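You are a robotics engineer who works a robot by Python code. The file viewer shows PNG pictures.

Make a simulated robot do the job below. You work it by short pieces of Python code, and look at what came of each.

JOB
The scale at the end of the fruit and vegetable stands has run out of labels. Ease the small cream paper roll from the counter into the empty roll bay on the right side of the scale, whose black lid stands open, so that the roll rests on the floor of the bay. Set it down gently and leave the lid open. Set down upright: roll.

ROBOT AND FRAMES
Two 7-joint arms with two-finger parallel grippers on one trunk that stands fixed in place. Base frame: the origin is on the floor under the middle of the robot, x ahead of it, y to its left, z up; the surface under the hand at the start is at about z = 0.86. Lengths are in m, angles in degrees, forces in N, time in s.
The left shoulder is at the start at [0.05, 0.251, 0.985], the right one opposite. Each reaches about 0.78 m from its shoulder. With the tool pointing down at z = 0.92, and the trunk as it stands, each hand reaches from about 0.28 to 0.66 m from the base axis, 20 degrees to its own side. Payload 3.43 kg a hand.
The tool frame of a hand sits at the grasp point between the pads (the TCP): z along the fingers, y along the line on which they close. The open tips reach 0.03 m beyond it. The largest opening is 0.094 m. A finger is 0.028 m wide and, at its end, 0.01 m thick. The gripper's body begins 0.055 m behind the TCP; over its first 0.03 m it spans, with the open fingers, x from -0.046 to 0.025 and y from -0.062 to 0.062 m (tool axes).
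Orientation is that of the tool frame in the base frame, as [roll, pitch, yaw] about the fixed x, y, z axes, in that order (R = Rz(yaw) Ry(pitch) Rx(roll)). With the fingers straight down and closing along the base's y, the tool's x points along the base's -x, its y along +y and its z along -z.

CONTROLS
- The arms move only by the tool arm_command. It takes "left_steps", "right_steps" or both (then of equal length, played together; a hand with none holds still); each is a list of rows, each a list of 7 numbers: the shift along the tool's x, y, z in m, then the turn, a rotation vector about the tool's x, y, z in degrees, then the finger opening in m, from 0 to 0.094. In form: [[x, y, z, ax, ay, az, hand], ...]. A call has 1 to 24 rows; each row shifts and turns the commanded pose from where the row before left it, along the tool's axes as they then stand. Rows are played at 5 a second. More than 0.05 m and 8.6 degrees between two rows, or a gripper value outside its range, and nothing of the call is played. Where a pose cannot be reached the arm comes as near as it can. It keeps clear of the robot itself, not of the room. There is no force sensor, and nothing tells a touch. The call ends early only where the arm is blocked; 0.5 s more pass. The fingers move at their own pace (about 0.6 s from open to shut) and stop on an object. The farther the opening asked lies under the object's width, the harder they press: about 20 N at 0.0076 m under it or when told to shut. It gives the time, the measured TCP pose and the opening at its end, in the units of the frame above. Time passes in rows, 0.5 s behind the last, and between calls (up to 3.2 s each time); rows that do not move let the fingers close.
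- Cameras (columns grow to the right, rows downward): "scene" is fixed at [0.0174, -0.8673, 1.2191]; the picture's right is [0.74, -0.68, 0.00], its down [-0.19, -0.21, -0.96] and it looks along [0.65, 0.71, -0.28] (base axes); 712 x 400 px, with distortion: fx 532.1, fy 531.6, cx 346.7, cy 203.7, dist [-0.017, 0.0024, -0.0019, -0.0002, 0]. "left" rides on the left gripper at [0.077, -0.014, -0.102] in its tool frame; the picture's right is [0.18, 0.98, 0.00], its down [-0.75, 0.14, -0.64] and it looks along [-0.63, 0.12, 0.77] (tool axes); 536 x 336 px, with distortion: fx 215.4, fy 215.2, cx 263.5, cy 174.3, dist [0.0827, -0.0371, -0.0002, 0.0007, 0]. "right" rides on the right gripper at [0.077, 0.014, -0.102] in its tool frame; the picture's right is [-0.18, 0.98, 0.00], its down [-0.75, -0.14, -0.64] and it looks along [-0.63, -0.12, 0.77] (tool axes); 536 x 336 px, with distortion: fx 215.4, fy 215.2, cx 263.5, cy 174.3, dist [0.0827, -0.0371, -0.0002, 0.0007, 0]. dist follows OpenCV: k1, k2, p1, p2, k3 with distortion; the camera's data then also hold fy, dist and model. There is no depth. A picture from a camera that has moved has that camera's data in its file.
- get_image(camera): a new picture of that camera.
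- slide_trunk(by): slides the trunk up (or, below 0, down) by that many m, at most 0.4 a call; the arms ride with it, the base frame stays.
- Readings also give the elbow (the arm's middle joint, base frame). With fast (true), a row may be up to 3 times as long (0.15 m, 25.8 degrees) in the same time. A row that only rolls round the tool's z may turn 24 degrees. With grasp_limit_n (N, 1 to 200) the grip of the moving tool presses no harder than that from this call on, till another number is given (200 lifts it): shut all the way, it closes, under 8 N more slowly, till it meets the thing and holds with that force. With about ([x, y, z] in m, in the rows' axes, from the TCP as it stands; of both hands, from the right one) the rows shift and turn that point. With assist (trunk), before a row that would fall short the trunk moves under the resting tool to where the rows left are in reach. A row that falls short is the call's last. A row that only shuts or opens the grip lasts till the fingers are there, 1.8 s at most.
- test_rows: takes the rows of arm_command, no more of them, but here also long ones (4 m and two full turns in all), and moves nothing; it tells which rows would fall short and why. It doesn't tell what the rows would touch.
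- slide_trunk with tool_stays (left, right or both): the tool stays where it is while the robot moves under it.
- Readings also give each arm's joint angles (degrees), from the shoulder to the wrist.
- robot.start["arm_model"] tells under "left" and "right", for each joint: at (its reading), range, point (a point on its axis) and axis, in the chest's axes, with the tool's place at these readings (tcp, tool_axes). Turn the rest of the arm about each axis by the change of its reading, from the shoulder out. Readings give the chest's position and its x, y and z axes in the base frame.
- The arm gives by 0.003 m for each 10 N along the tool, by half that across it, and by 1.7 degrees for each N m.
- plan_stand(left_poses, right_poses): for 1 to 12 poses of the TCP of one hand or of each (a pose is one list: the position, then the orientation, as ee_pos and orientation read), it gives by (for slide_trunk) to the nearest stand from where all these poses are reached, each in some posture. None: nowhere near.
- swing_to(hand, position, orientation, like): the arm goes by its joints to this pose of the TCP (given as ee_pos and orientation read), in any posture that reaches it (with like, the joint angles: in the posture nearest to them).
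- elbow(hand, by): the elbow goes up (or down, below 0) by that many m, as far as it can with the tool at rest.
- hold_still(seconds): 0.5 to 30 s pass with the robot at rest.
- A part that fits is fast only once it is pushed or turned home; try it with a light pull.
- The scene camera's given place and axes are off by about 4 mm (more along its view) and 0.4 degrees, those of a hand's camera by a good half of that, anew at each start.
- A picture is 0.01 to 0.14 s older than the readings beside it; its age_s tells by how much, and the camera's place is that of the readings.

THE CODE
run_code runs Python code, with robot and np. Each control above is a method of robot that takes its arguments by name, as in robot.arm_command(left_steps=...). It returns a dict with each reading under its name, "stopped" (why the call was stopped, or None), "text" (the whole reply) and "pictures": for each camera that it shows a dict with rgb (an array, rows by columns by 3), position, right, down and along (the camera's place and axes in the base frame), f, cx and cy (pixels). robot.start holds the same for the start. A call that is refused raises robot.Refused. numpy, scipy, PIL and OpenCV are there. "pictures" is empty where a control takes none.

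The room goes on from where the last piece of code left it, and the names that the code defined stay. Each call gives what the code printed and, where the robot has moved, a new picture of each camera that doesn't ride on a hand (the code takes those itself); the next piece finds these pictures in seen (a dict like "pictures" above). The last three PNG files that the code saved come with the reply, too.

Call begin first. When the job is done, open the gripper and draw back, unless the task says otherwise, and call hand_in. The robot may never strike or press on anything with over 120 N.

Request:
begin()

```text
The code runs in /workdir/runs/start0.
time_s: 0.0
left_ee_pos: [0.4047, -0.01, 1.1106]
left_orientation: [-180.0, 0.0, -180.0]
left_grip_width: 0.094
left_joint angles: [128.0, -2.9, -82.4, 53.3, -60.3, 115.2, -114.3]
left_elbow: [0.2819, 0.2153, 1.1697]
right_ee_pos: [0.3108, -0.3969, 1.1004]
right_orientation: [179.9, 0.0, 179.9]
right_grip_width: 0.0938
right_joint angles: [-1.6, 124.2, 35.0, 94.3, -49.4, 114.1, -155.1]
right_elbow: [0.0706, -0.4908, 1.1603]
trunk travel left (down, up): [-0.2, 0.232]
chest position: [0.0009, 0.0002, 0.9846]
chest axes: [[1.0, 0.0, 0.0], [0.0, 1.0, 0.0], [0.0, 0.0, 1.0]]
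at 0 s; pictures: scene
```

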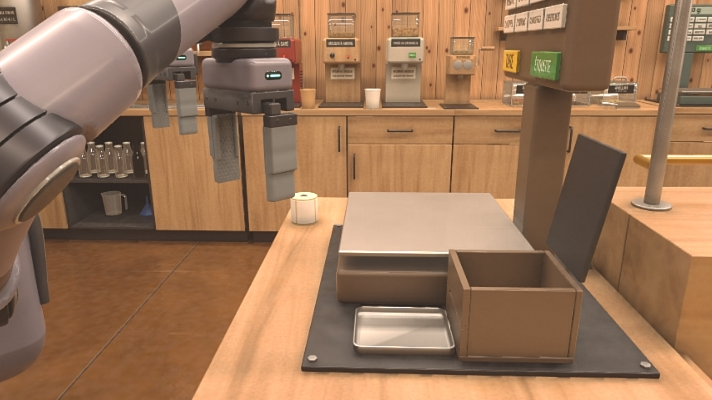

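```python
from PIL import Image
import cv2
print(robot.start.keys())
print(robot.start['arm_model'])
def save(p,name,s=2):
    im=Image.fromarray(np.asarray(p['rgb']).astype(np.uint8))
    im=im.resize((im.width*s,im.height*s),Image.LANCZOS); im.save(name)
P={}
for c in ['scene','left','right']:
    r=robot.get_image(camera=c)
    P[c]=r['pictures'][c]
    print(c,{k:v for k,v in P[c].items() if k!='rgb'})
    save(P[c],c+'.png')
```

```text
dict_keys(['stopped', 'text', 'time_s', 'left_ee_pos', 'left_orientation', 'left_grip_width', 'left_joint angles', 'left_elbow', 'right_ee_pos', 'right_orientation', 'right_grip_width', 'right_joint angles', 'right_elbow', 'trunk travel left (down, up)', 'chest position', 'chest axes', 'pictures', 'arm_model'])
{'left': {'at': [127.98, -2.88, -82.41, 53.31, -60.27, 115.16, -114.31], 'range': [[-66.0, 170.0], [-23.0, 147.0], [-147.0, 147.0], [2.0, 144.0], [-164.0, 164.0], [-115.0, 115.0], [-172.0, 172.0]], 'point': [[0.05, 0.1867, 0.0], [0.05, 0.2511, 0.0], [0.1203, 0.2466, 0.0549], [0.2819, 0.2164, 0.1844], [0.3304, 0.1515, 0.2326], [0.4035, -0.0099, 0.3161], [0.4036, -0.0099, 0.2611]], 'axis': [[0.0, -1.0, 0.0], [-0.6154, 0.0, 0.7882], [-0.7872, 0.0503, -0.6146], [0.6047, -0.1319, -0.7854], [-0.3736, 0.8239, -0.4261], [0.9107, 0.4131, 0.0004], [-0.0008, 0.0007, 1.0]], 'slides': [False, False, False, False, False, False, False], 'tcp': [0.4037, -0.01, 0.1261], 'tool_axes': [[-1.0, -0.0016, -0.0008], [-0.0016, 1.0, -0.0007], [0.0008, -0.0007, -1.0]]}, 'right': {'at': [-1.56, 124.15, 35.04, 94.34, -49.41, 114.13, -155.07], 'range': [[-66.0, 170.0], [-23.0, 147.0], [-147.0, 147.0], [2.0, 144.0], [-164.0, 164.0], [-115.0, 115.0], [-172.0, 172.0]], 'point': [[0.05, -0.1867, 0.0], [0.05, -0.2511, 0.0], [0.0514, -0.325, 0.0501], [0.0712, -0.491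, 0.1761], [0.149, -0.4716, 0.2256], [0.3112, -0.3964, 0.3057], [0.3112, -0.3964, 0.2507]], 'axis': [[0.0, -1.0, 0.0], [-0.9996, 0.0, 0.0272], [0.0153, -0.8276, 0.5612], [-0.5555, 0.4596, 0.693], [0.8278, 0.3841, 0.4089], [-0.4208, 0.9072, -0.0001], [0.0001, -0.0001, -1.0]], 'slides': [False, False, False, False, False, False, False], 'tcp': [0.3112, -0.3964, 0.1157], 'tool_axes': [[-1.0, 0.0008, -0.0001], [0.0008, 1.0, -0.0001], [0.0001, -0.0001, -1.0]]}}
scene {'position': array([ 0.0174, -0.8673,  1.2191]), 'right': array([ 0.7362, -0.6767,  0.    ]), 'down': array([-0.1907, -0.2074, -0.9595]), 'along': array([ 0.6493,  0.7064, -0.2818]), 'f': 532.1, 'cx': 346.7, 'cy': 203.7, 'fy': 531.6, 'dist': array([-0.017 ,  0.0024, -0.0019, -0.0002,  0.    ]), 'model': 'radial', 'age_s': 0.102}
left {'position': array([ 0.3275, -0.0251,  1.2136]), 'right': array([-1.853e-01,  9.827e-01, -1.000e-04]), 'down': array([0.7525, 0.1419, 0.6432]), 'along': array([ 0.6321,  0.1191, -0.7657]), 'f': 215.4, 'cx': 263.5, 'cy': 174.3, 'fy': 215.2, 'dist': array([ 0.0827, -0.0371, -0.0002,  0.0007,  0.    ]), 'model': 'radial', 'age_s': 0.041}
right {'position': array([ 0.2352, -0.3826,  1.2029]), 'right': array([1.844e-01, 9.829e-01, 6.000e-04]), 'down': array([ 0.7531, -0.1417,  0.6424]), 'along': array([ 0.6315, -0.118 , -0.7663]), 'f': 215.4, 'cx': 263.5, 'cy': 174.3, 'fy': 215.2, 'dist': array([ 0.0827, -0.0371, -0.0002,  0.0007,  0.    ]), 'model': 'radial', 'age_s': 0.039}
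at 0 s; pictures: scene.png, left.png, right.png
```

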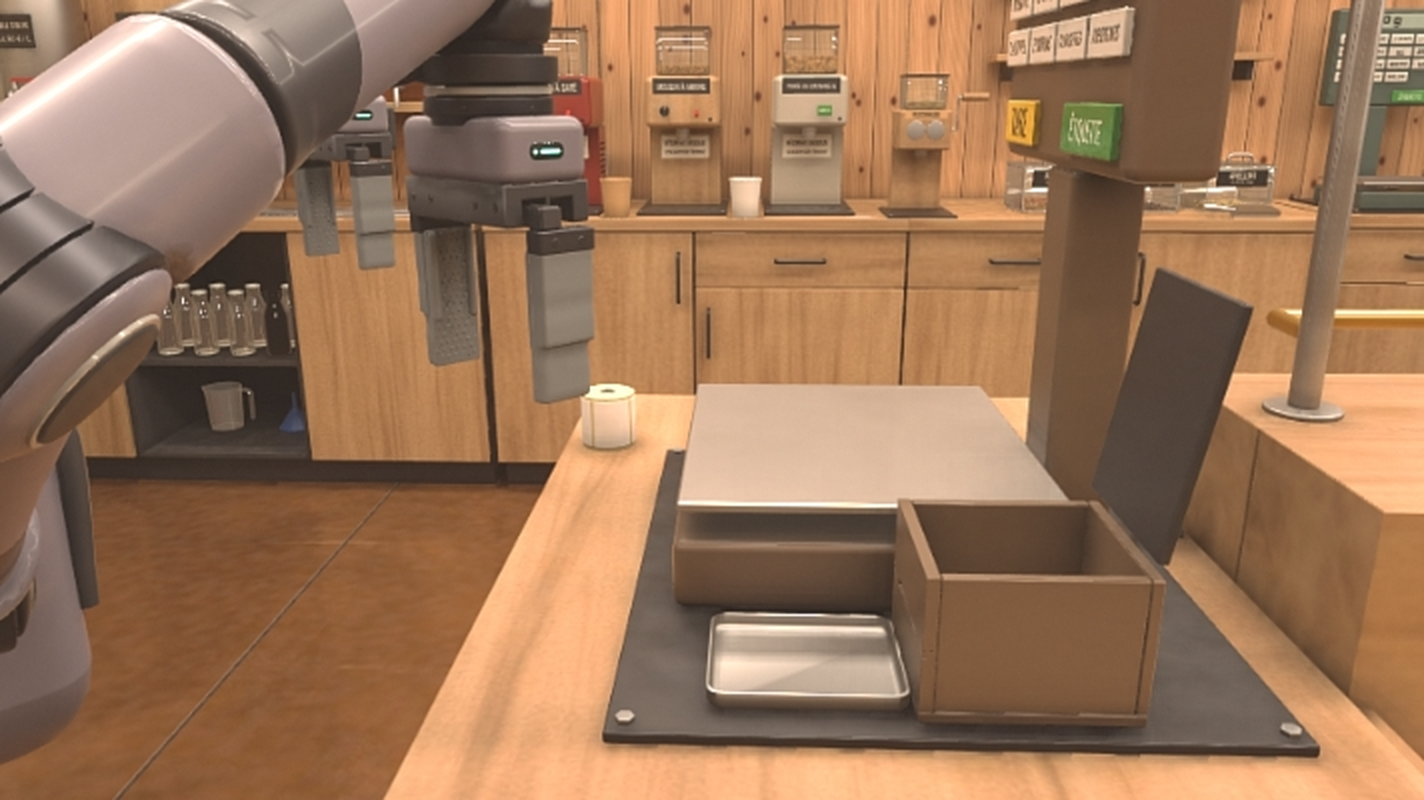

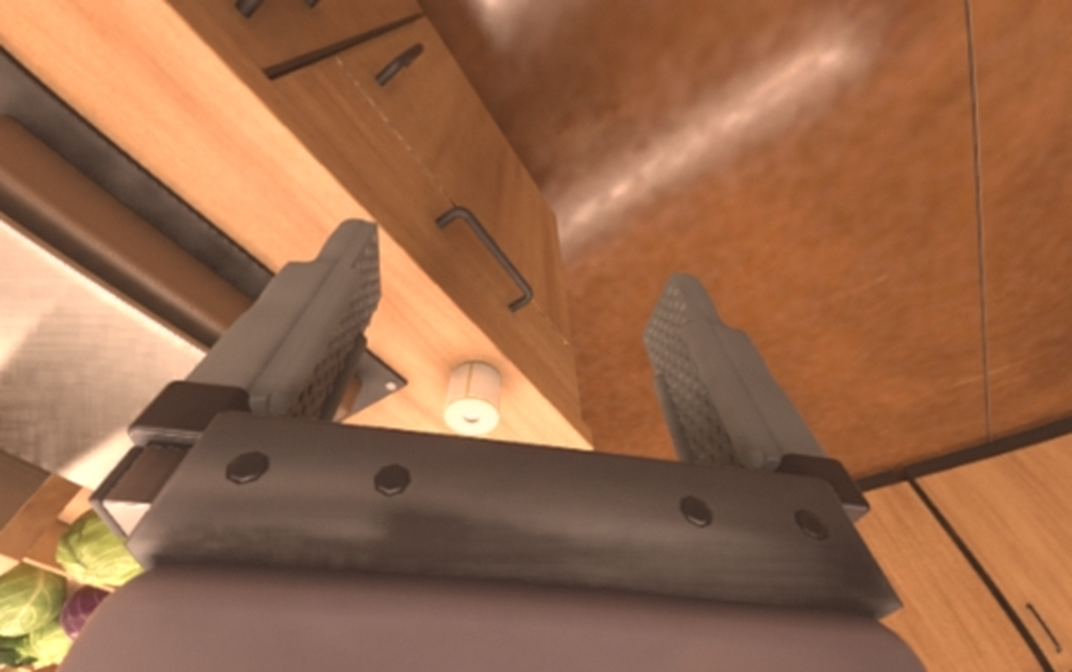

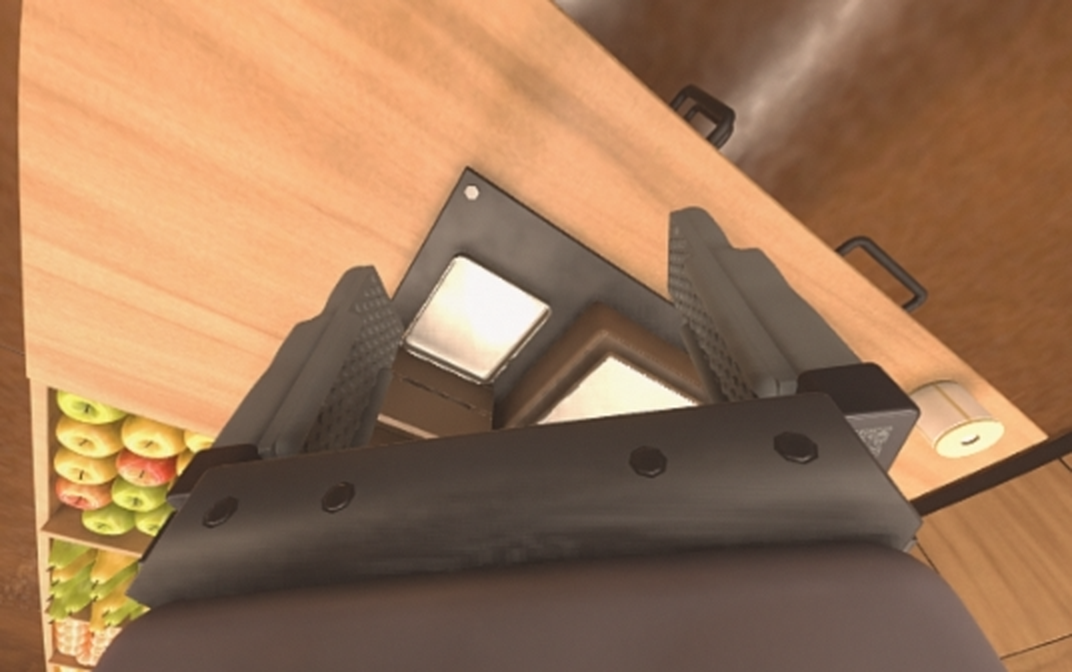

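```python
from scipy.spatial.transform import Rotation as Rot
def K(p): return np.array([[p['f'],0,p['cx']],[0,p.get('fy',p['f']),p['cy']],[0,0,1.]])
def Rc(p): return np.stack([p['right'],p['down'],p['along']],1)
def ray(p,u,v):
    xy=cv2.undistortPoints(np.array([[[u,v]]],float),K(p),np.array(p['dist'],float))[0,0]
    d=Rc(p)@np.array([xy[0],xy[1],1.]); return np.array(p['position']),d/np.linalg.norm(d)
def onz(p,u,v,z):
    o,d=ray(p,u,v); return o+d*(z-o[2])/d[2]
def proj(p,X):
    X=np.atleast_2d(np.array(X,float)); Y=(X-p['position'])@Rc(p)
    return cv2.projectPoints(Y,np.zeros(3),np.zeros(3),K(p),np.array(p['dist'],float))[0][:,0]
def tri(obs):
    A=np.zeros((3,3));b=np.zeros(3)
    for p,u,v in obs:
        o,d=ray(p,u,v);M=np.eye(3)-np.outer(d,d);A+=M;b+=M@o
    X=np.linalg.solve(A,b)
    return X,[np.round(proj(p,X)[0]-[u,v],1) for p,u,v in obs]
def crop(p,name,u0,v0,u1,v1,s=6,grid=10):
    a=np.asarray(p['rgb']).astype(np.uint8)[v0:v1,u0:u1]
    a=cv2.resize(a,None,fx=s,fy=s,interpolation=cv2.INTER_CUBIC)
    a=np.ascontiguousarray(a)
    for u in range((u0//grid+1)*grid,u1,grid):
        x=int((u-u0+.5)*s); cv2.line(a,(x,0),(x,8),(0,0,255),1); cv2.putText(a,str(u),(x-12,20),0,0.35,(0,0,255),1)
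    for v in range((v0//grid+1)*grid,v1,grid):
        y=int((v-v0+.5)*s); cv2.line(a,(0,y),(8,y),(0,0,255),1); cv2.putText(a,str(v),(10,y+4),0,0.35,(0,0,255),1)
    Image.fromarray(a).save(name)
np.set_printoptions(precision=4,suppress=True)
S,L,R=P['scene'],P['left'],P['right']
print('roll top',tri([(S,304.3,195.3),(L,235.5,208.5),(R,484.7,219.3)]))
print('mat corner',tri([(S,312,358),(R,235.3,95.5)]))
print('mat corner2',tri([(S,338,226),(L,195,192.5)]))
crop(S,'a.png',420,120,660,390,4,20)
crop(S,'b.png',270,170,350,240,10)
crop(R,'c.png',160,100,360,240,5,20)
```

```text
roll top (array([ 0.6711, -0.0186,  0.9201]), [array([-2.3,  1.8]), array([0.1, 0.3]), array([-1.1,  2.6])])
mat corner (array([ 0.3468, -0.447 ,  0.8772]), [array([-2. ,  1.1]), array([-0.3,  1.7])])
mat corner2 (array([ 0.688 , -0.1109,  0.8747]), [array([-0.4,  0.5]), array([-0.2,  0.5])])
at 0 s; pictures: a.png, b.png, c.png
```

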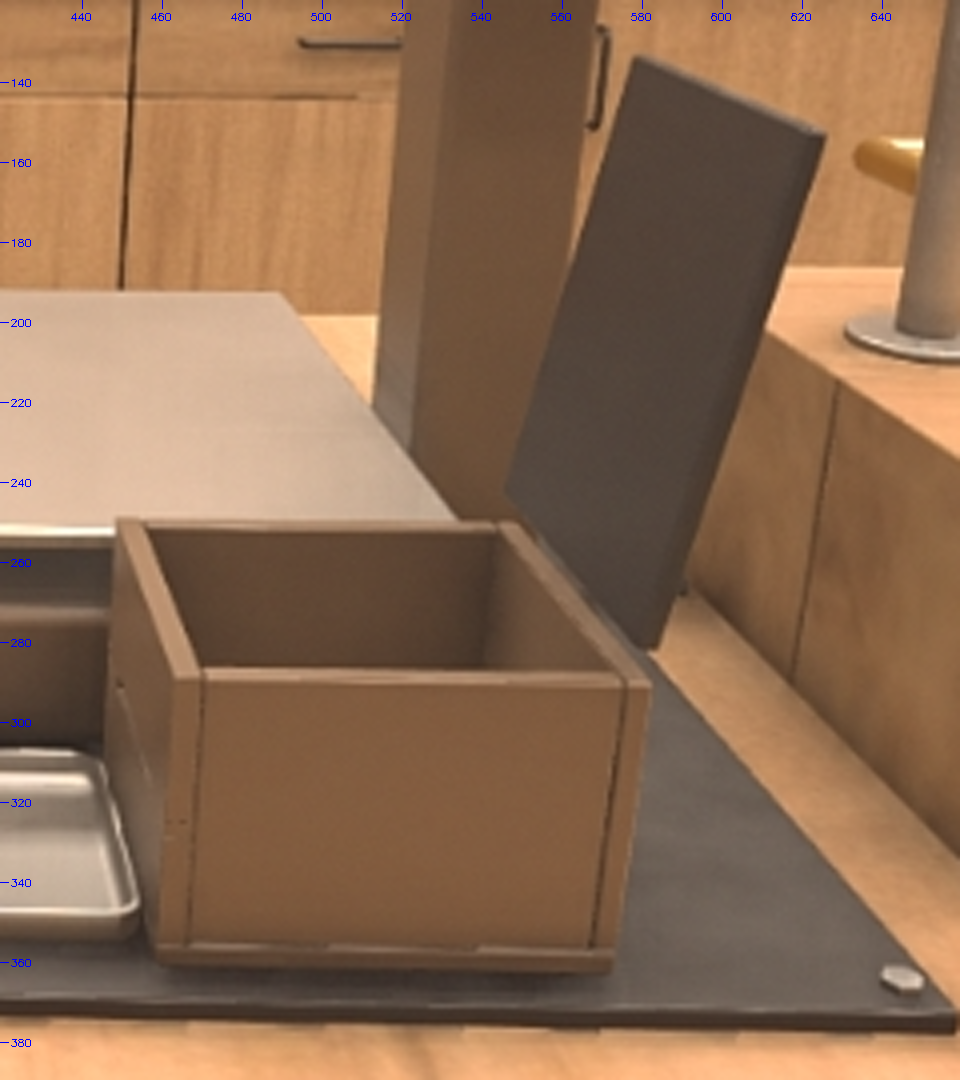

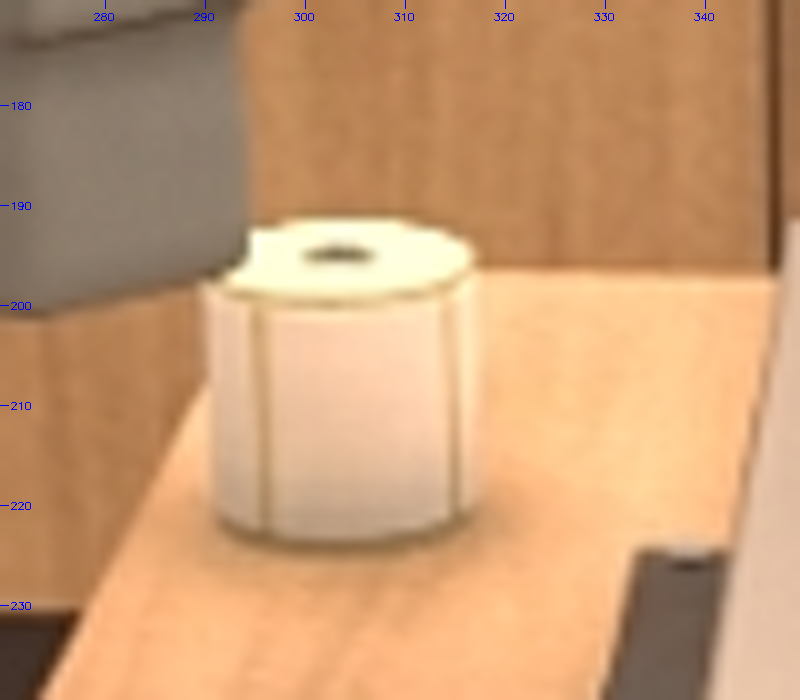

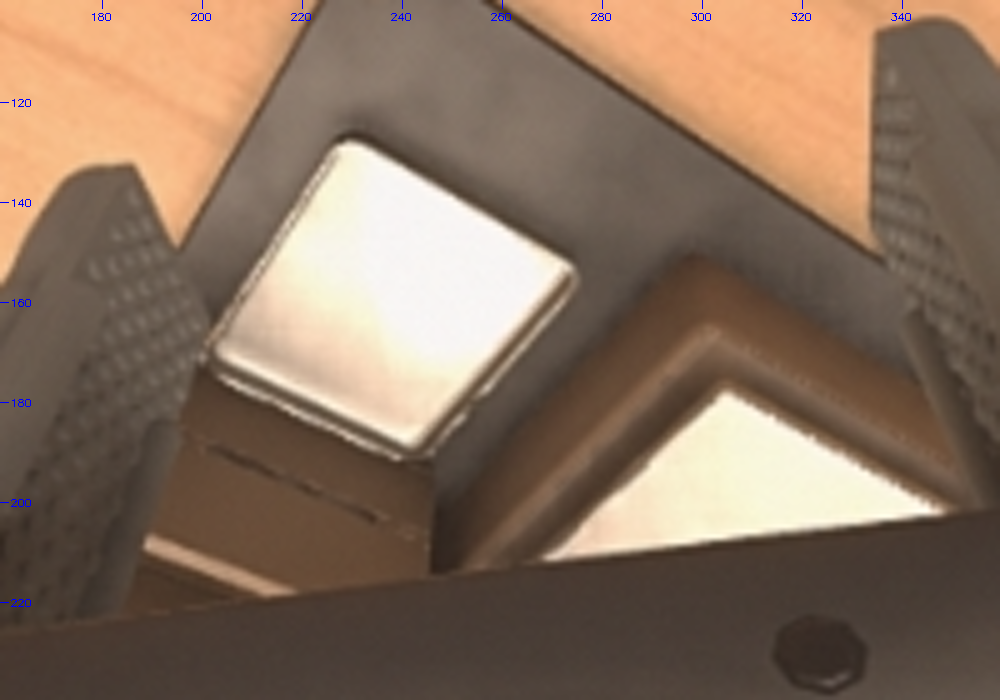

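```python
for z in (0.87,0.876,0.882):
    a=onz(S,459,361,z);b=onz(S,572.5,362,z)
    print(z,a,b,np.linalg.norm(a-b))
    # top above a
    for zz in np.arange(0.93,0.98,0.005):
        print('   ',round(zz,3),proj(S,[a[0],a[1],zz]),proj(S,[b[0],b[1],zz]))
print('roll base',onz(S,304,224,0.865),onz(S,304,224,0.86), onz(S,304,224,0.87))
o,d=ray(S,290,205);o,d2=ray(S,318,205)
print(np.arccos(d@d2)*np.linalg.norm(np.array([0.671,-0.0186,0.9])-o))
print('mat',[onz(S,*q,0.872) for q in [(302,368.5),(659,374.5),(333.5,224.5)]])
```

```text
0.87 [ 0.4783 -0.5585  0.87  ] [ 0.5728 -0.6496  0.87  ] 0.13119698066726612
    0.93 [[462.2707 314.6998]] [[579.0809 315.5934]]
    0.935 [[462.5524 310.7145]] [[579.6469 311.5994]]
    0.94 [[462.8353 306.7095]] [[580.2152 307.5856]]
    0.945 [[463.1193 302.6845]] [[580.7859 303.5519]]
    0.95 [[463.4044 298.6396]] [[581.3588 299.4981]]
    0.955 [[463.6908 294.5745]] [[581.9341 295.4241]]
    0.96 [[463.9783 290.4891]] [[582.5118 291.3298]]
    0.965 [[464.2669 286.3833]] [[583.0919 287.2151]]
    0.97 [[464.5567 282.2571]] [[583.6743 283.0798]]
    0.975 [[464.8477 278.1101]] [[584.2591 278.9238]]
0.876 [ 0.4704 -0.5638  0.876 ] [ 0.5633 -0.6533  0.876 ] 0.12894209128312517
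    0.93 [[461.987  318.7095]] [[578.511  319.6119]]
    0.935 [[462.2725 314.6746]] [[579.0845 315.5681]]
    0.94 [[462.5591 310.6193]] [[579.6604 311.5039]]
    0.945 [[462.847  306.5435]] [[580.2388 307.4193]]
    0.95 [[463.136  302.4472]] [[580.8195 303.314 ]]
    0.955 [[463.4263 298.3301]] [[581.4026 299.1879]]
    0.96 [[463.7177 294.1922]] [[581.9882 295.0409]]
    0.965 [[464.0103 290.0332]] [[582.5762 290.8729]]
    0.97 [[464.3042 285.8532]] [[583.1667 286.6837]]
    0.975 [[464.5992 281.6518]] [[583.7597 282.4732]]
0.882 [ 0.4625 -0.5691  0.882 ] [ 0.5537 -0.657   0.882 ] 0.12668720189898414
    0.93 [[461.6944 322.8409]] [[577.9232 323.7523]]
    0.935 [[461.9838 318.7551]] [[578.5045 319.6576]]
    0.94 [[462.2743 314.6484]] [[579.0882 315.5419]]
    0.945 [[462.5661 310.5206]] [[579.6744 311.4051]]
    0.95 [[462.8591 306.3716]] [[580.2631 307.247 ]]
    0.955 [[463.1534 302.2013]] [[580.8543 303.0676]]
    0.96 [[463.4488 298.0095]] [[581.448  298.8666]]
    0.965 [[463.7456 293.7961]] [[582.0443 294.644 ]]
    0.97 [[464.0435 289.5609]] [[582.643  290.3995]]
    0.975 [[464.3428 285.3038]] [[583.2443 286.1331]]
roll base [ 0.6656 -0.0303  0.865 ] [ 0.6747 -0.0185  0.86  ] [ 0.6564 -0.0421  0.87  ]
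0.05843907057806281
mat [array([ 0.3332, -0.4493,  0.872 ]), array([ 0.6157, -0.728 ,  0.872 ]), array([ 0.6951, -0.0901,  0.872 ])]
at 0 s; pictures: none, as the robot has not moved
```

```python
zt=0.965
C={k:onz(S,*v,zt) for k,v in dict(fl=(463.3,289.5),fr=(582.3,290.5),bl=(448.5,249),br=(548.5,249.7),ifl=(470,286.3),ifr=(573.5,287.3),ibl=(456,251.5),ibr=(543.5,252.2)).items()}
for k,v in C.items(): print(k,v)
print(np.linalg.norm(C['ifl']-C['ifr']),np.linalg.norm(C['ifl']-C['ibl']),np.linalg.norm(C['ibl']-C['ibr']),np.linalg.norm(C['ifr']-C['ibr']))
cen=(C['ifl']+C['ifr']+C['ibl']+C['ibr'])/4;print(cen)
def ori(az,tilt,spin=0):
    # tool z leans by tilt from straight down toward azimuth az ; spin about tool z
    R0=Rot.from_euler('xyz',[180,0,180],degrees=True)
    return Rot.from_euler('z',az,degrees=True)*Rot.from_euler('y',-tilt,degrees=True)*R0*Rot.from_euler('z',spin,degrees=True)
def eul(r): return [float(x) for x in r.as_euler('xyz',degrees=True)]
print(ori(0,30).as_matrix())
for t in (0,10,15,20,25,30,35,40,45):
    out=[]
    for pos,az in (([0.671,-0.019,0.895],20),([cen[0],cen[1],0.925],-31),([cen[0],cen[1],0.925],-45)):
        try:
            r=robot.plan_stand(right_poses=[list(map(float,pos))+eul(ori(az,t))])
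            out.append(r['text'])
        except Exception as e: out.append(str(e))
    print(t,out)
```

```text
fl [ 0.4709 -0.5625  0.965 ]
fr [ 0.5639 -0.6527  0.965 ]
bl [ 0.5581 -0.4767  0.965 ]
br [ 0.6522 -0.5676  0.965 ]
ifl [ 0.4831 -0.5628  0.965 ]
ifr [ 0.5648 -0.6424  0.965 ]
ibl [ 0.558  -0.4888  0.965 ]
ibr [ 0.6391 -0.5675  0.965 ]
0.11405211966731482 0.10524151770277626 0.11298205208116471 0.10548570785117997
[ 0.5612 -0.5654  0.965 ]
[[-0.866  0.     0.5  ]
 [ 0.     1.     0.   ]
 [-0.5    0.    -0.866]]
0 ['by: None', 'by: None', 'by: None']
10 ['by: None', 'by: None', 'by: None']
15 ['by: None', 'by: 0.1', 'by: 0.1']
20 ['by: None', 'by: 0.1', 'by: 0.1']
25 ['by: None', 'by: 0.1', 'by: 0.1']
30 ['by: None', 'by: 0.1', 'by: 0.1']
35 ['by: 0.1', 'by: 0.1', 'by: 0.1']
40 ['by: 0.0', 'by: 0.1', 'by: 0.1']
45 ['by: 0.0', 'by: 0.0', 'by: 0.1']
at 0 s; pictures: scene
```

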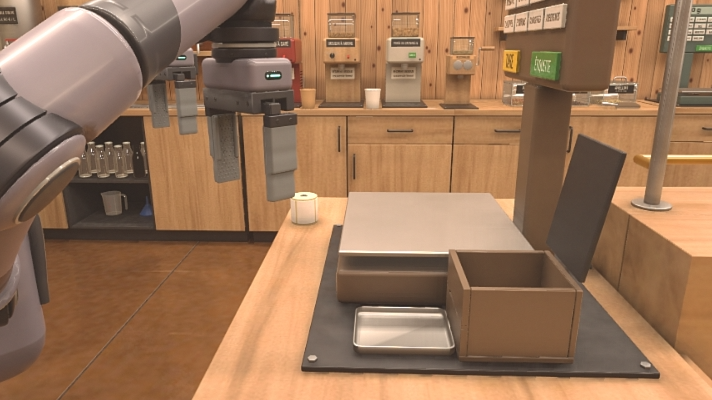

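```python
ST=dict(robot.start)
def upd(r):
    for k,v in r.items():
        if k not in('pictures',): ST[k]=v
    return r
def pose(h): return np.array(ST[h+'_ee_pos'],float),Rot.from_euler('xyz',ST[h+'_orientation'],degrees=True)
GR={'left':0.094,'right':0.094}
def mkrows(p0,R0,wps,g,step=0.03,ang=6,ease=True):
    rows=[];p,Rr=np.array(p0,float),R0
    for (p1,R1) in wps:
        p1=np.array(p1,float); rv=(Rr.inv()*R1).as_rotvec()
        n=int(max(1,np.ceil(np.linalg.norm(p1-p)/step),np.ceil(np.degrees(np.linalg.norm(rv))/ang)))
        pa,Ra=p.copy(),Rr
        for i in range(1,n+1):
            s=i/n
            pn=pa+(p1-pa)*s; Rn=Ra*Rot.from_rotvec(rv*s)
            rows.append([float(x) for x in list(Rr.inv().apply(pn-p))+list(np.degrees((Rr.inv()*Rn).as_rotvec()))+[g]])
            p,Rr=pn,Rn
    return rows
def show(h):
    print(h,'pos',ST[h+'_ee_pos'],'ori',ST[h+'_orientation'],'grip',ST[h+'_grip_width'],'q',ST[h+'_joint angles'],'elbow',ST[h+'_elbow'],'chest',ST['chest position'],'t',ST['time_s'],'stopped',ST['stopped'])
def test(h,wps,step=0.15,ang=20):
    rows=mkrows(*pose(h),wps,GR[h],step,ang)
    r=robot.test_rows(**{h+'_steps':rows}); print(len(rows),r['text']); return r
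def move(h,wps,step=0.03,ang=6,g=None,**kw):
    if g is not None: GR[h]=g
    rows=mkrows(*pose(h),wps,GR[h],step,ang)
    for i in range(0,len(rows),24):
        r=upd(robot.arm_command(**{h+'_steps':rows[i:i+24]},**kw))
        if r['stopped']: print('STOP',r['text']);break
    show(h)
    p,Rr=pose(h);print('  err',np.array(wps[-1][0])-p,np.degrees((wps[-1][1]*Rr.inv()).as_rotvec()))
    return r
def pic(c,name=None,s=2):
    p=robot.get_image(camera=c)['pictures'][c]
    if name: save(p,name,s)
    return p
r=upd(robot.slide_trunk(by=0.1));show('right');show('left')
test('right',[([0.48,-0.50,1.14],ori(-45,0))])
test('right',[([0.50,-0.52,1.10],ori(-45,0))])
```

```text
right pos [0.311, -0.3968, 1.1987] ori [179.9, 0.0, 179.8] grip 0.0938 q [-1.5, 124.2, 34.9, 94.4, -49.4, 114.0, -155.1] elbow [0.0707, -0.4892, 1.2588] chest [0.0011, -0.0007, 1.0846] t 1.8 stopped None
left pos [0.4034, -0.0094, 1.2101] ori [-180.0, 0.0, -180.0] grip 0.094 q [128.0, -2.8, -82.6, 53.4, -60.1, 115.1, -114.3] elbow [0.2822, 0.2154, 1.2684] chest [0.0011, -0.0007, 1.0846] t 1.8 stopped None
3 every row is in reach
3 every row is in reach
at 2 s; pictures: scene
```

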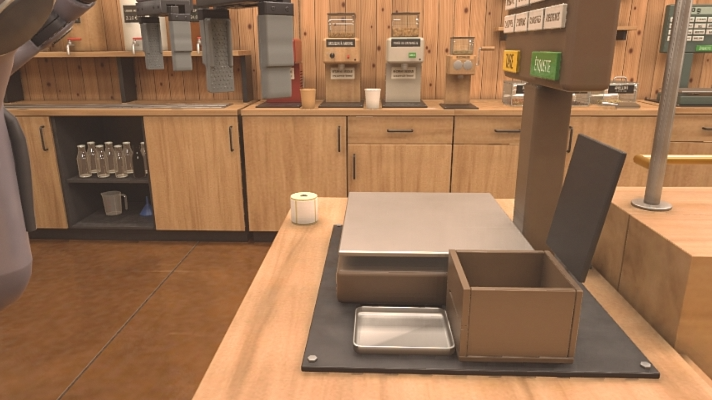

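```python
S0=pic('scene')
move('right',[([0.45,-0.47,1.14],ori(-45,0))])
R1=pic('right','r1.png'); S1=pic('scene','s1.png')
```

```text
right pos [0.4498, -0.4701, 1.141] ori [-179.7, -0.2, 135.0] grip 0.0938 q [-28.2, 136.2, 27.9, 63.1, -50.5, 100.1, -135.8] elbow [0.1686, -0.4482, 1.2698] chest [0.0008, -0.0006, 1.0846] t 4.0 stopped None
  err [ 0.0002  0.0001 -0.001 ] [ 0.0707 -0.3536 -0.0005]
at 4 s; pictures: scene, r1.png, s1.png
```

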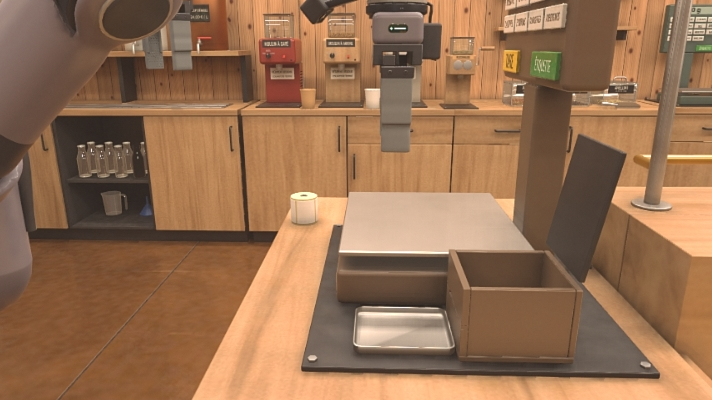

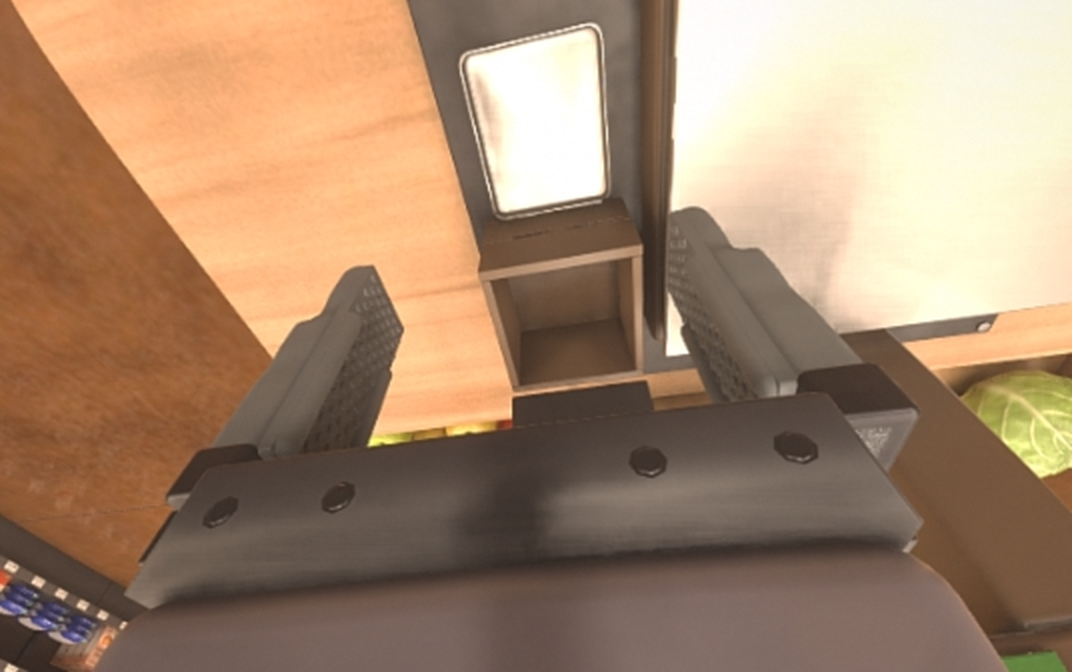

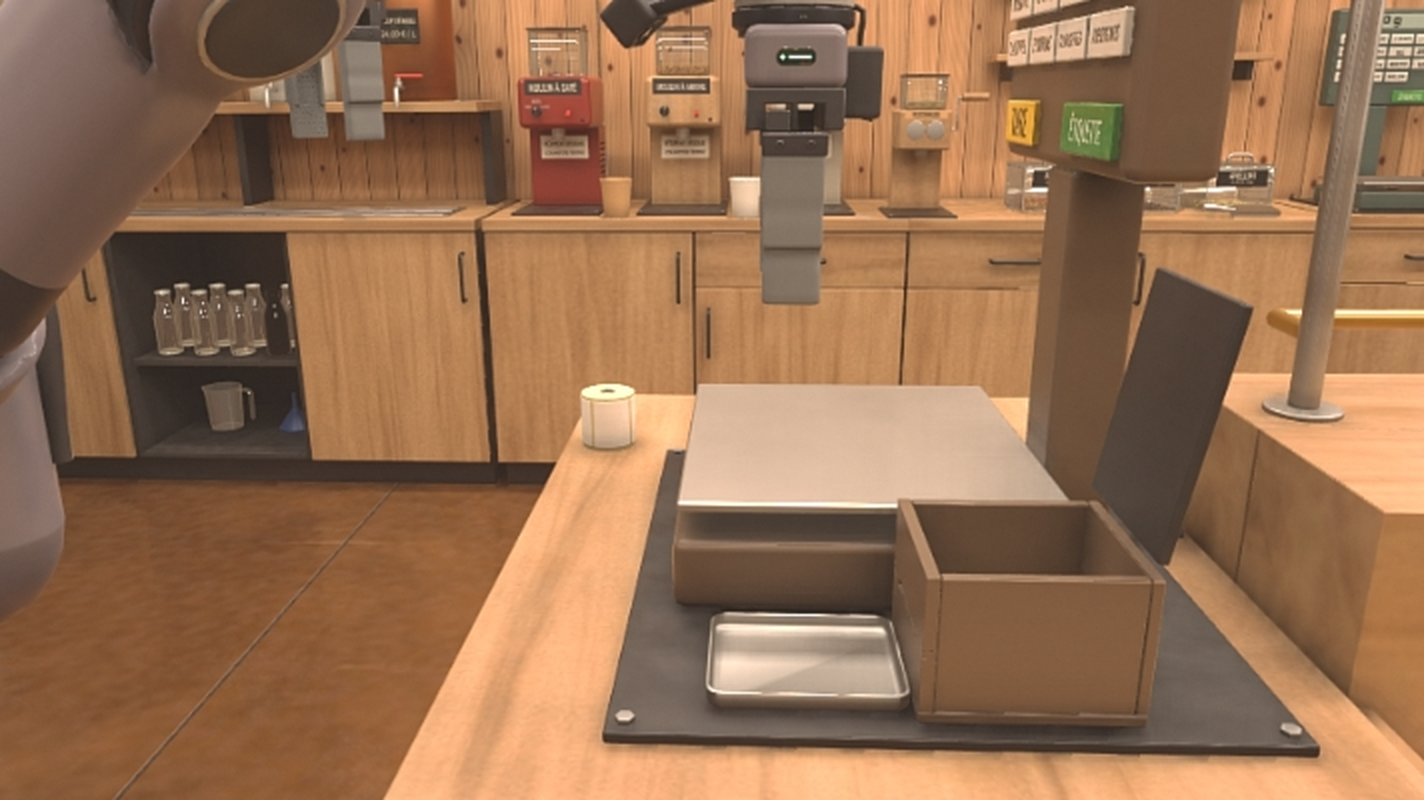

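```python
crop(R1,'a.png',225,90,345,215,8)
test('right',[([0.525,-0.535,1.06],ori(-45,-5))])
test('right',[([0.51,-0.52,1.06],ori(-45,0))])
move('right',[([0.51,-0.52,1.06],ori(-45,0))],step=0.02)
R2=pic('right'); crop(R2,'b.png',190,30,370,215,5)
```

```text
1 right hand would fall short: row 1 (row 1: joint 1, 2 at its end (1 is at the shoulder); short by 0.007 m and 0.0 degrees; the last pose is in reach with the trunk moved by 0.05 m; with assist the robot looks for a place from which the rows are in reach)
1 every row is in reach
right pos [0.5107, -0.5191, 1.0626] ori [179.7, 0.1, 135.1] grip 0.0938 q [-48.5, 138.4, 29.7, 44.0, -48.8, 92.9, -147.8] elbow [0.2311, -0.4391, 1.2224] chest [0.0009, -0.0005, 1.0846] t 5.7 stopped None
  err [-0.0007 -0.0009 -0.0026] [-0.1417  0.2827 -0.1003]
at 6 s; pictures: scene, a.png, b.png
```

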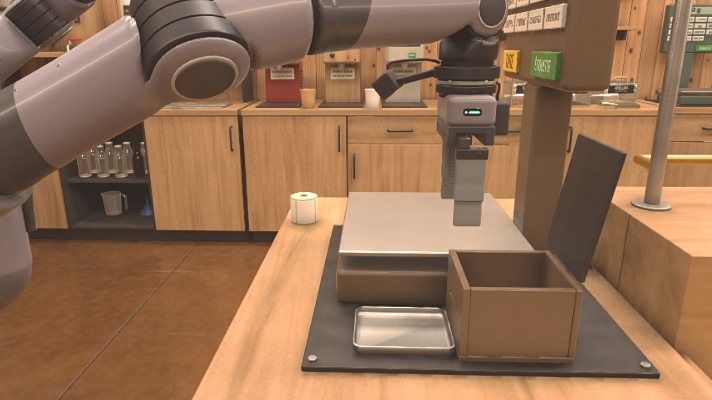

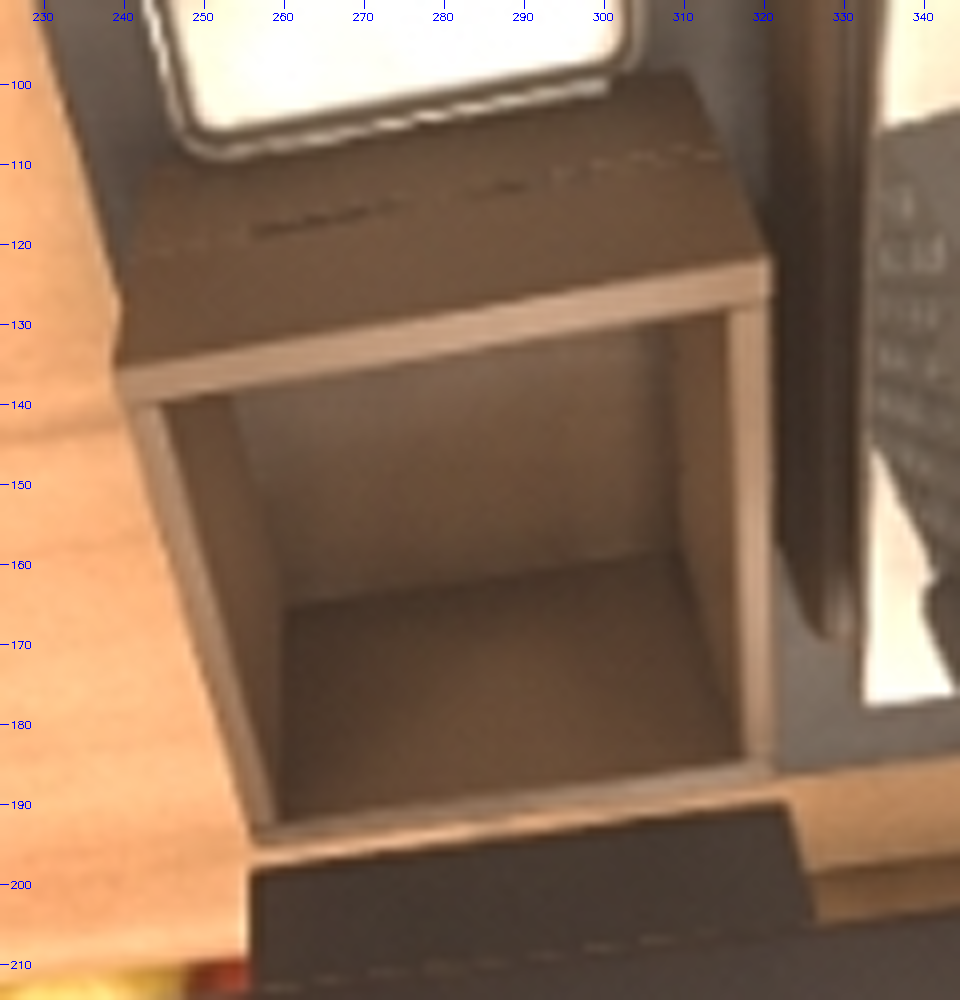

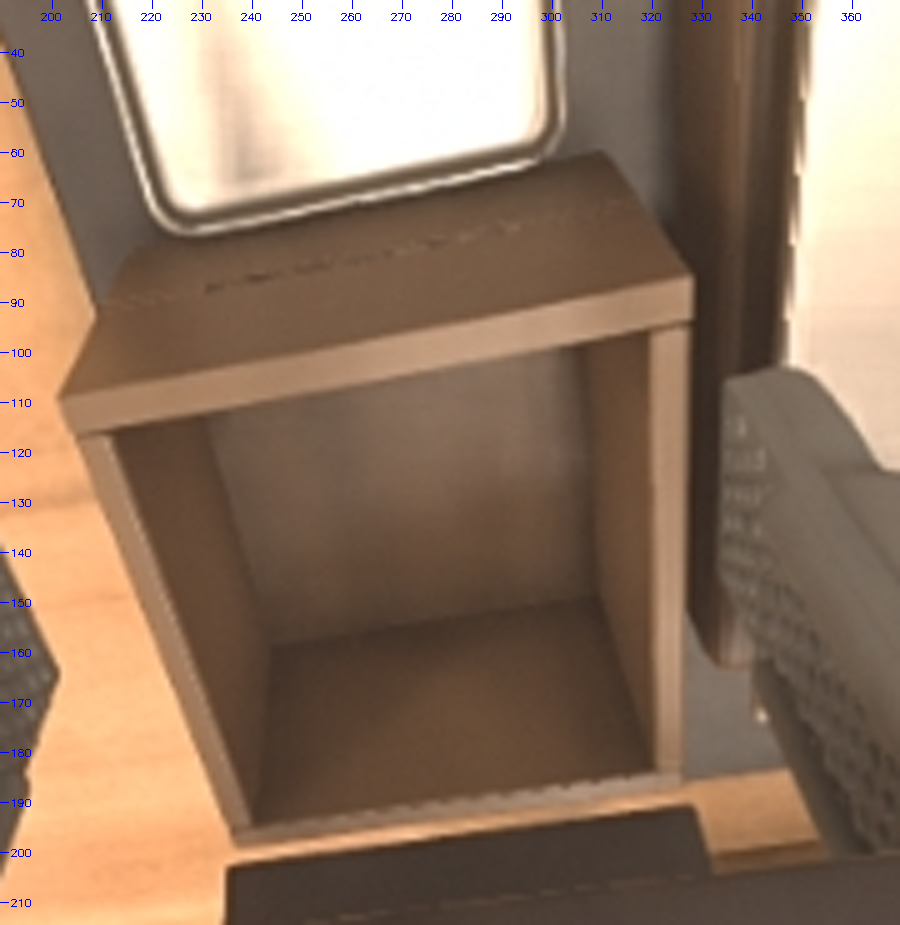

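```python
oS=dict(fl=(463.3,289.5),fr=(582.3,290.5),bl=(448.5,249),br=(548.5,249.7),ifl=(470,286.3),ifr=(573.5,287.3),ibl=(456,251.5),ibr=(543.5,252.2))
o1=dict(fl=(238.9,136.0),bl=(320.8,121.6),fr=(256.1,194.9),br=(321.4,186.4),ifl=(244.5,140),ibl=(315.4,128.1),ifr=(259.1,192.3),ibr=(317.6,184.5),Ff=(259.9,165.4),Fb=(309.5,158))
o2=dict(fl=(201.1,109.1),bl=(328.1,84.3),fr=(236.5,198.1),br=(325.9,186.5),ifl=(211.5,115.9),ibl=(319.5,95.5),ifr=(239.9,194.3),ibr=(320.5,183.5),Ff=(243.9,158.9),Fb=(308.9,148.7))
C3={}
for k in o1:
    a=tri([(R1,*o1[k]),(R2,*o2[k])])
    if k in oS:
        b=tri([(R1,*o1[k]),(R2,*o2[k]),(S,*oS[k])]); C3[k]=b[0]
        print(k,a[0],b)
    else: print(k,a)
for kk,ff in(('ifr','Ff'),('ibr','Fb')):
  for p,o in((R1,o1),(R2,o2)):
    c=onz(p,*o[kk],C3[kk][2]); oo,d=ray(p,*o[ff])
    t=(c[:2]-oo[:2])@d[:2]/(d[:2]@d[:2]); print(kk,c,oo+t*d)
```

```text
fl [ 0.4675 -0.5584  0.9623] (array([ 0.4688, -0.5597,  0.9631]), [array([0.3, 1.4]), array([0.6, 2.1]), array([-3.4,  1.3])])
bl [ 0.5512 -0.4735  0.9625] (array([ 0.5527, -0.4751,  0.9639]), [array([0.5, 1.9]), array([-0.3,  2.9]), array([-3.6,  1.5])])
fr [ 0.5617 -0.6568  0.9517] (array([ 0.5592, -0.6507,  0.9619]), [array([0.5, 1.6]), array([-0.1,  1.9]), array([-4.1,  3.3])])
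br [ 0.6269 -0.5551  0.9779] (array([ 0.6437, -0.5667,  0.9623]), [array([0.5, 2.1]), array([0.2, 2.2]), array([-4.1,  3.4])])
ifl [ 0.4788 -0.5615  0.9582] (array([ 0.4796, -0.5606,  0.9635]), [array([0.6, 1.5]), array([0.1, 2.2]), array([-3.6,  1.6])])
ibl [ 0.5514 -0.4847  0.9635] (array([ 0.5536, -0.4865,  0.9634]), [array([0.6, 1.7]), array([-0.3,  2.9]), array([-3.6,  1.6])])
ifr [ 0.5601 -0.6439  0.956 ] (array([ 0.5591, -0.641 ,  0.9627]), [array([0.4, 1.4]), array([0.1, 2. ]), array([-3.9,  3.1])])
ibr [ 0.6236 -0.5589  0.9716] (array([ 0.6338, -0.5662,  0.9625]), [array([0.4, 1.6]), array([0.2, 1.8]), array([-3.2,  2.6])])
Ff (array([ 0.561 , -0.6453,  0.8712]), [array([-0. ,  0.1]), array([ 0. , -0.1])])
Fb (array([ 0.6399, -0.5718,  0.8657]), [array([0.2, 0. ]), array([-0.2, -0. ])])
ifr [ 0.5565 -0.6383  0.9627] [ 0.5566 -0.6382  0.8818]
ifr [ 0.5572 -0.6378  0.9627] [ 0.5573 -0.6378  0.8831]
ibr [ 0.6306 -0.5638  0.9625] [ 0.6298 -0.5648  0.8817]
ibr [ 0.6313 -0.5641  0.9625] [ 0.6306 -0.5651  0.8821]
at 6 s; pictures: none, as the robot has not moved
```

```python
def shot(h,name=None):
    r=robot.get_image(camera=h); p=r['pictures'][h]; p=dict(p); p['tool']=pose(h)
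    if name: save(p,name)
    return p
R2['tool']=pose('right')
w1=[([0.44,-0.55,1.08],ori(-25,0)),([0.42,-0.61,1.08],ori(0,0))]
test('right',w1)
move('right',w1)
R3=shot('right'); crop(R3,'a.png',170,40,370,220,5)
w2=[([0.46,-0.50,1.09],ori(-45,0)),([0.53,-0.42,1.09],ori(-85,0))]
test('right',w2)
```

```text
3 right hand would fall short: row 2, 3 (row 2: joint 7 at its end (1 is at the shoulder); short by 0.012 m and 5.0 degrees; another posture of the arm reaches the last pose; with assist the robot looks for a place from which the rows are in reach)
right pos [0.4328, -0.5702, 1.0793] ori [-179.9, 0.1, 163.5] grip 0.0938 q [-43.1, 117.7, 52.9, 58.1, -76.1, 105.4, -172.6] elbow [0.1627, -0.506, 1.1844] chest [0.001, -0.0006, 1.0845] t 7.6 stopped None
  err [-0.0128 -0.0398  0.0007] [ 0.1137  0.0849 16.5001]
5 every row is in reach
at 8 s; pictures: scene, a.png
```

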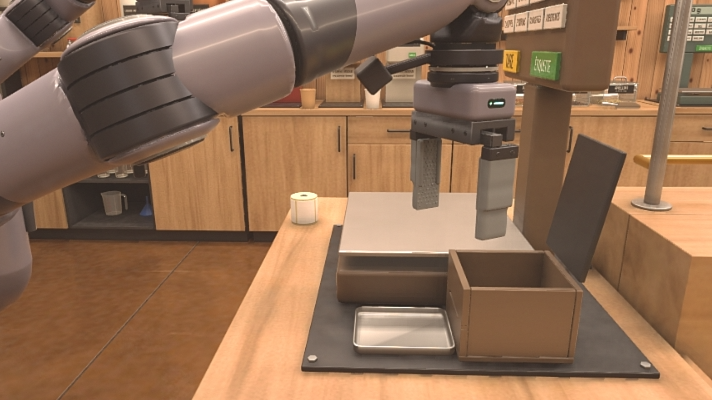

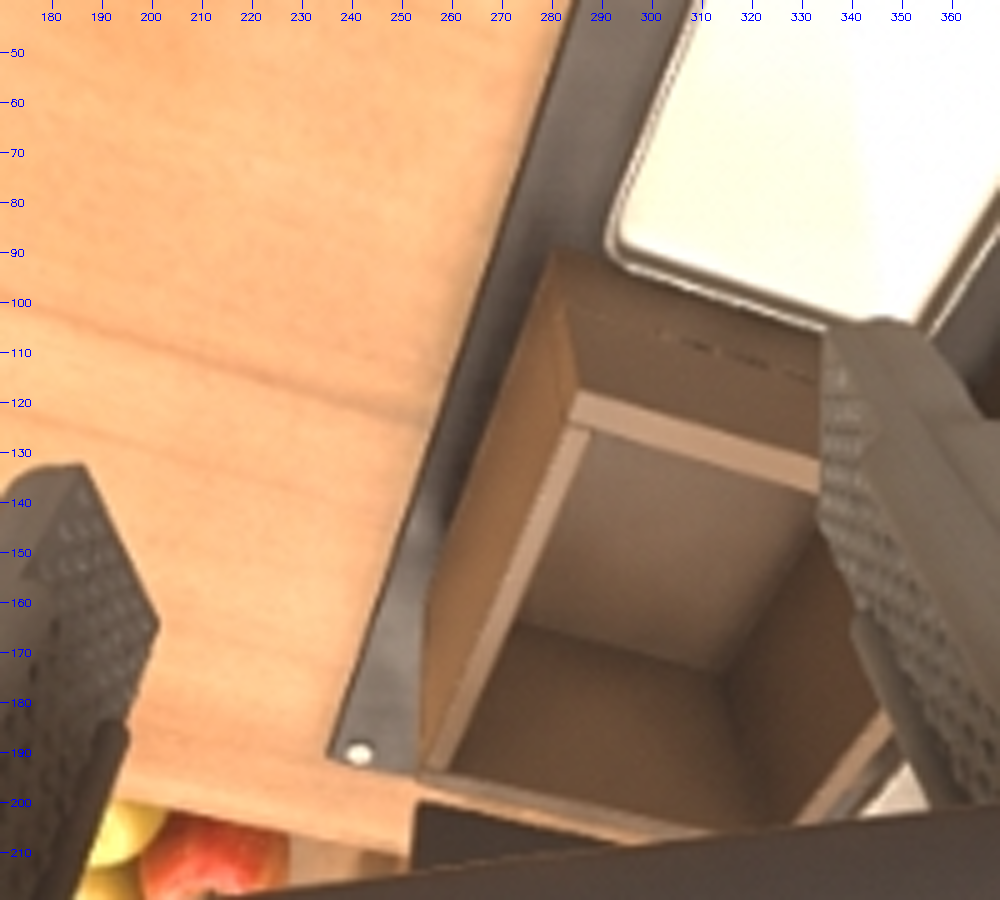

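```python
def go(h,wps,**kw):
    r=test(h,wps)
    if 'every row' not in r['text']: print('NOT MOVED'); return None
    return move(h,wps,**kw)
go('right',w2)
R4=shot('right','b.png'); crop(R4,'a.png',170,40,370,220,5)
```

```text
5 every row is in reach
right pos [0.5305, -0.4212, 1.0897] ori [-180.0, 0.0, 94.9] grip 0.0938 q [-51.4, 141.7, 49.9, 50.6, -58.9, 98.7, -90.9] elbow [0.2487, -0.4244, 1.2257] chest [0.0009, -0.0007, 1.0845] t 10.5 stopped None
  err [-0.0005  0.0012  0.0003] [ 0.  -0.   0.1]
at 10 s; pictures: scene, b.png, a.png
```

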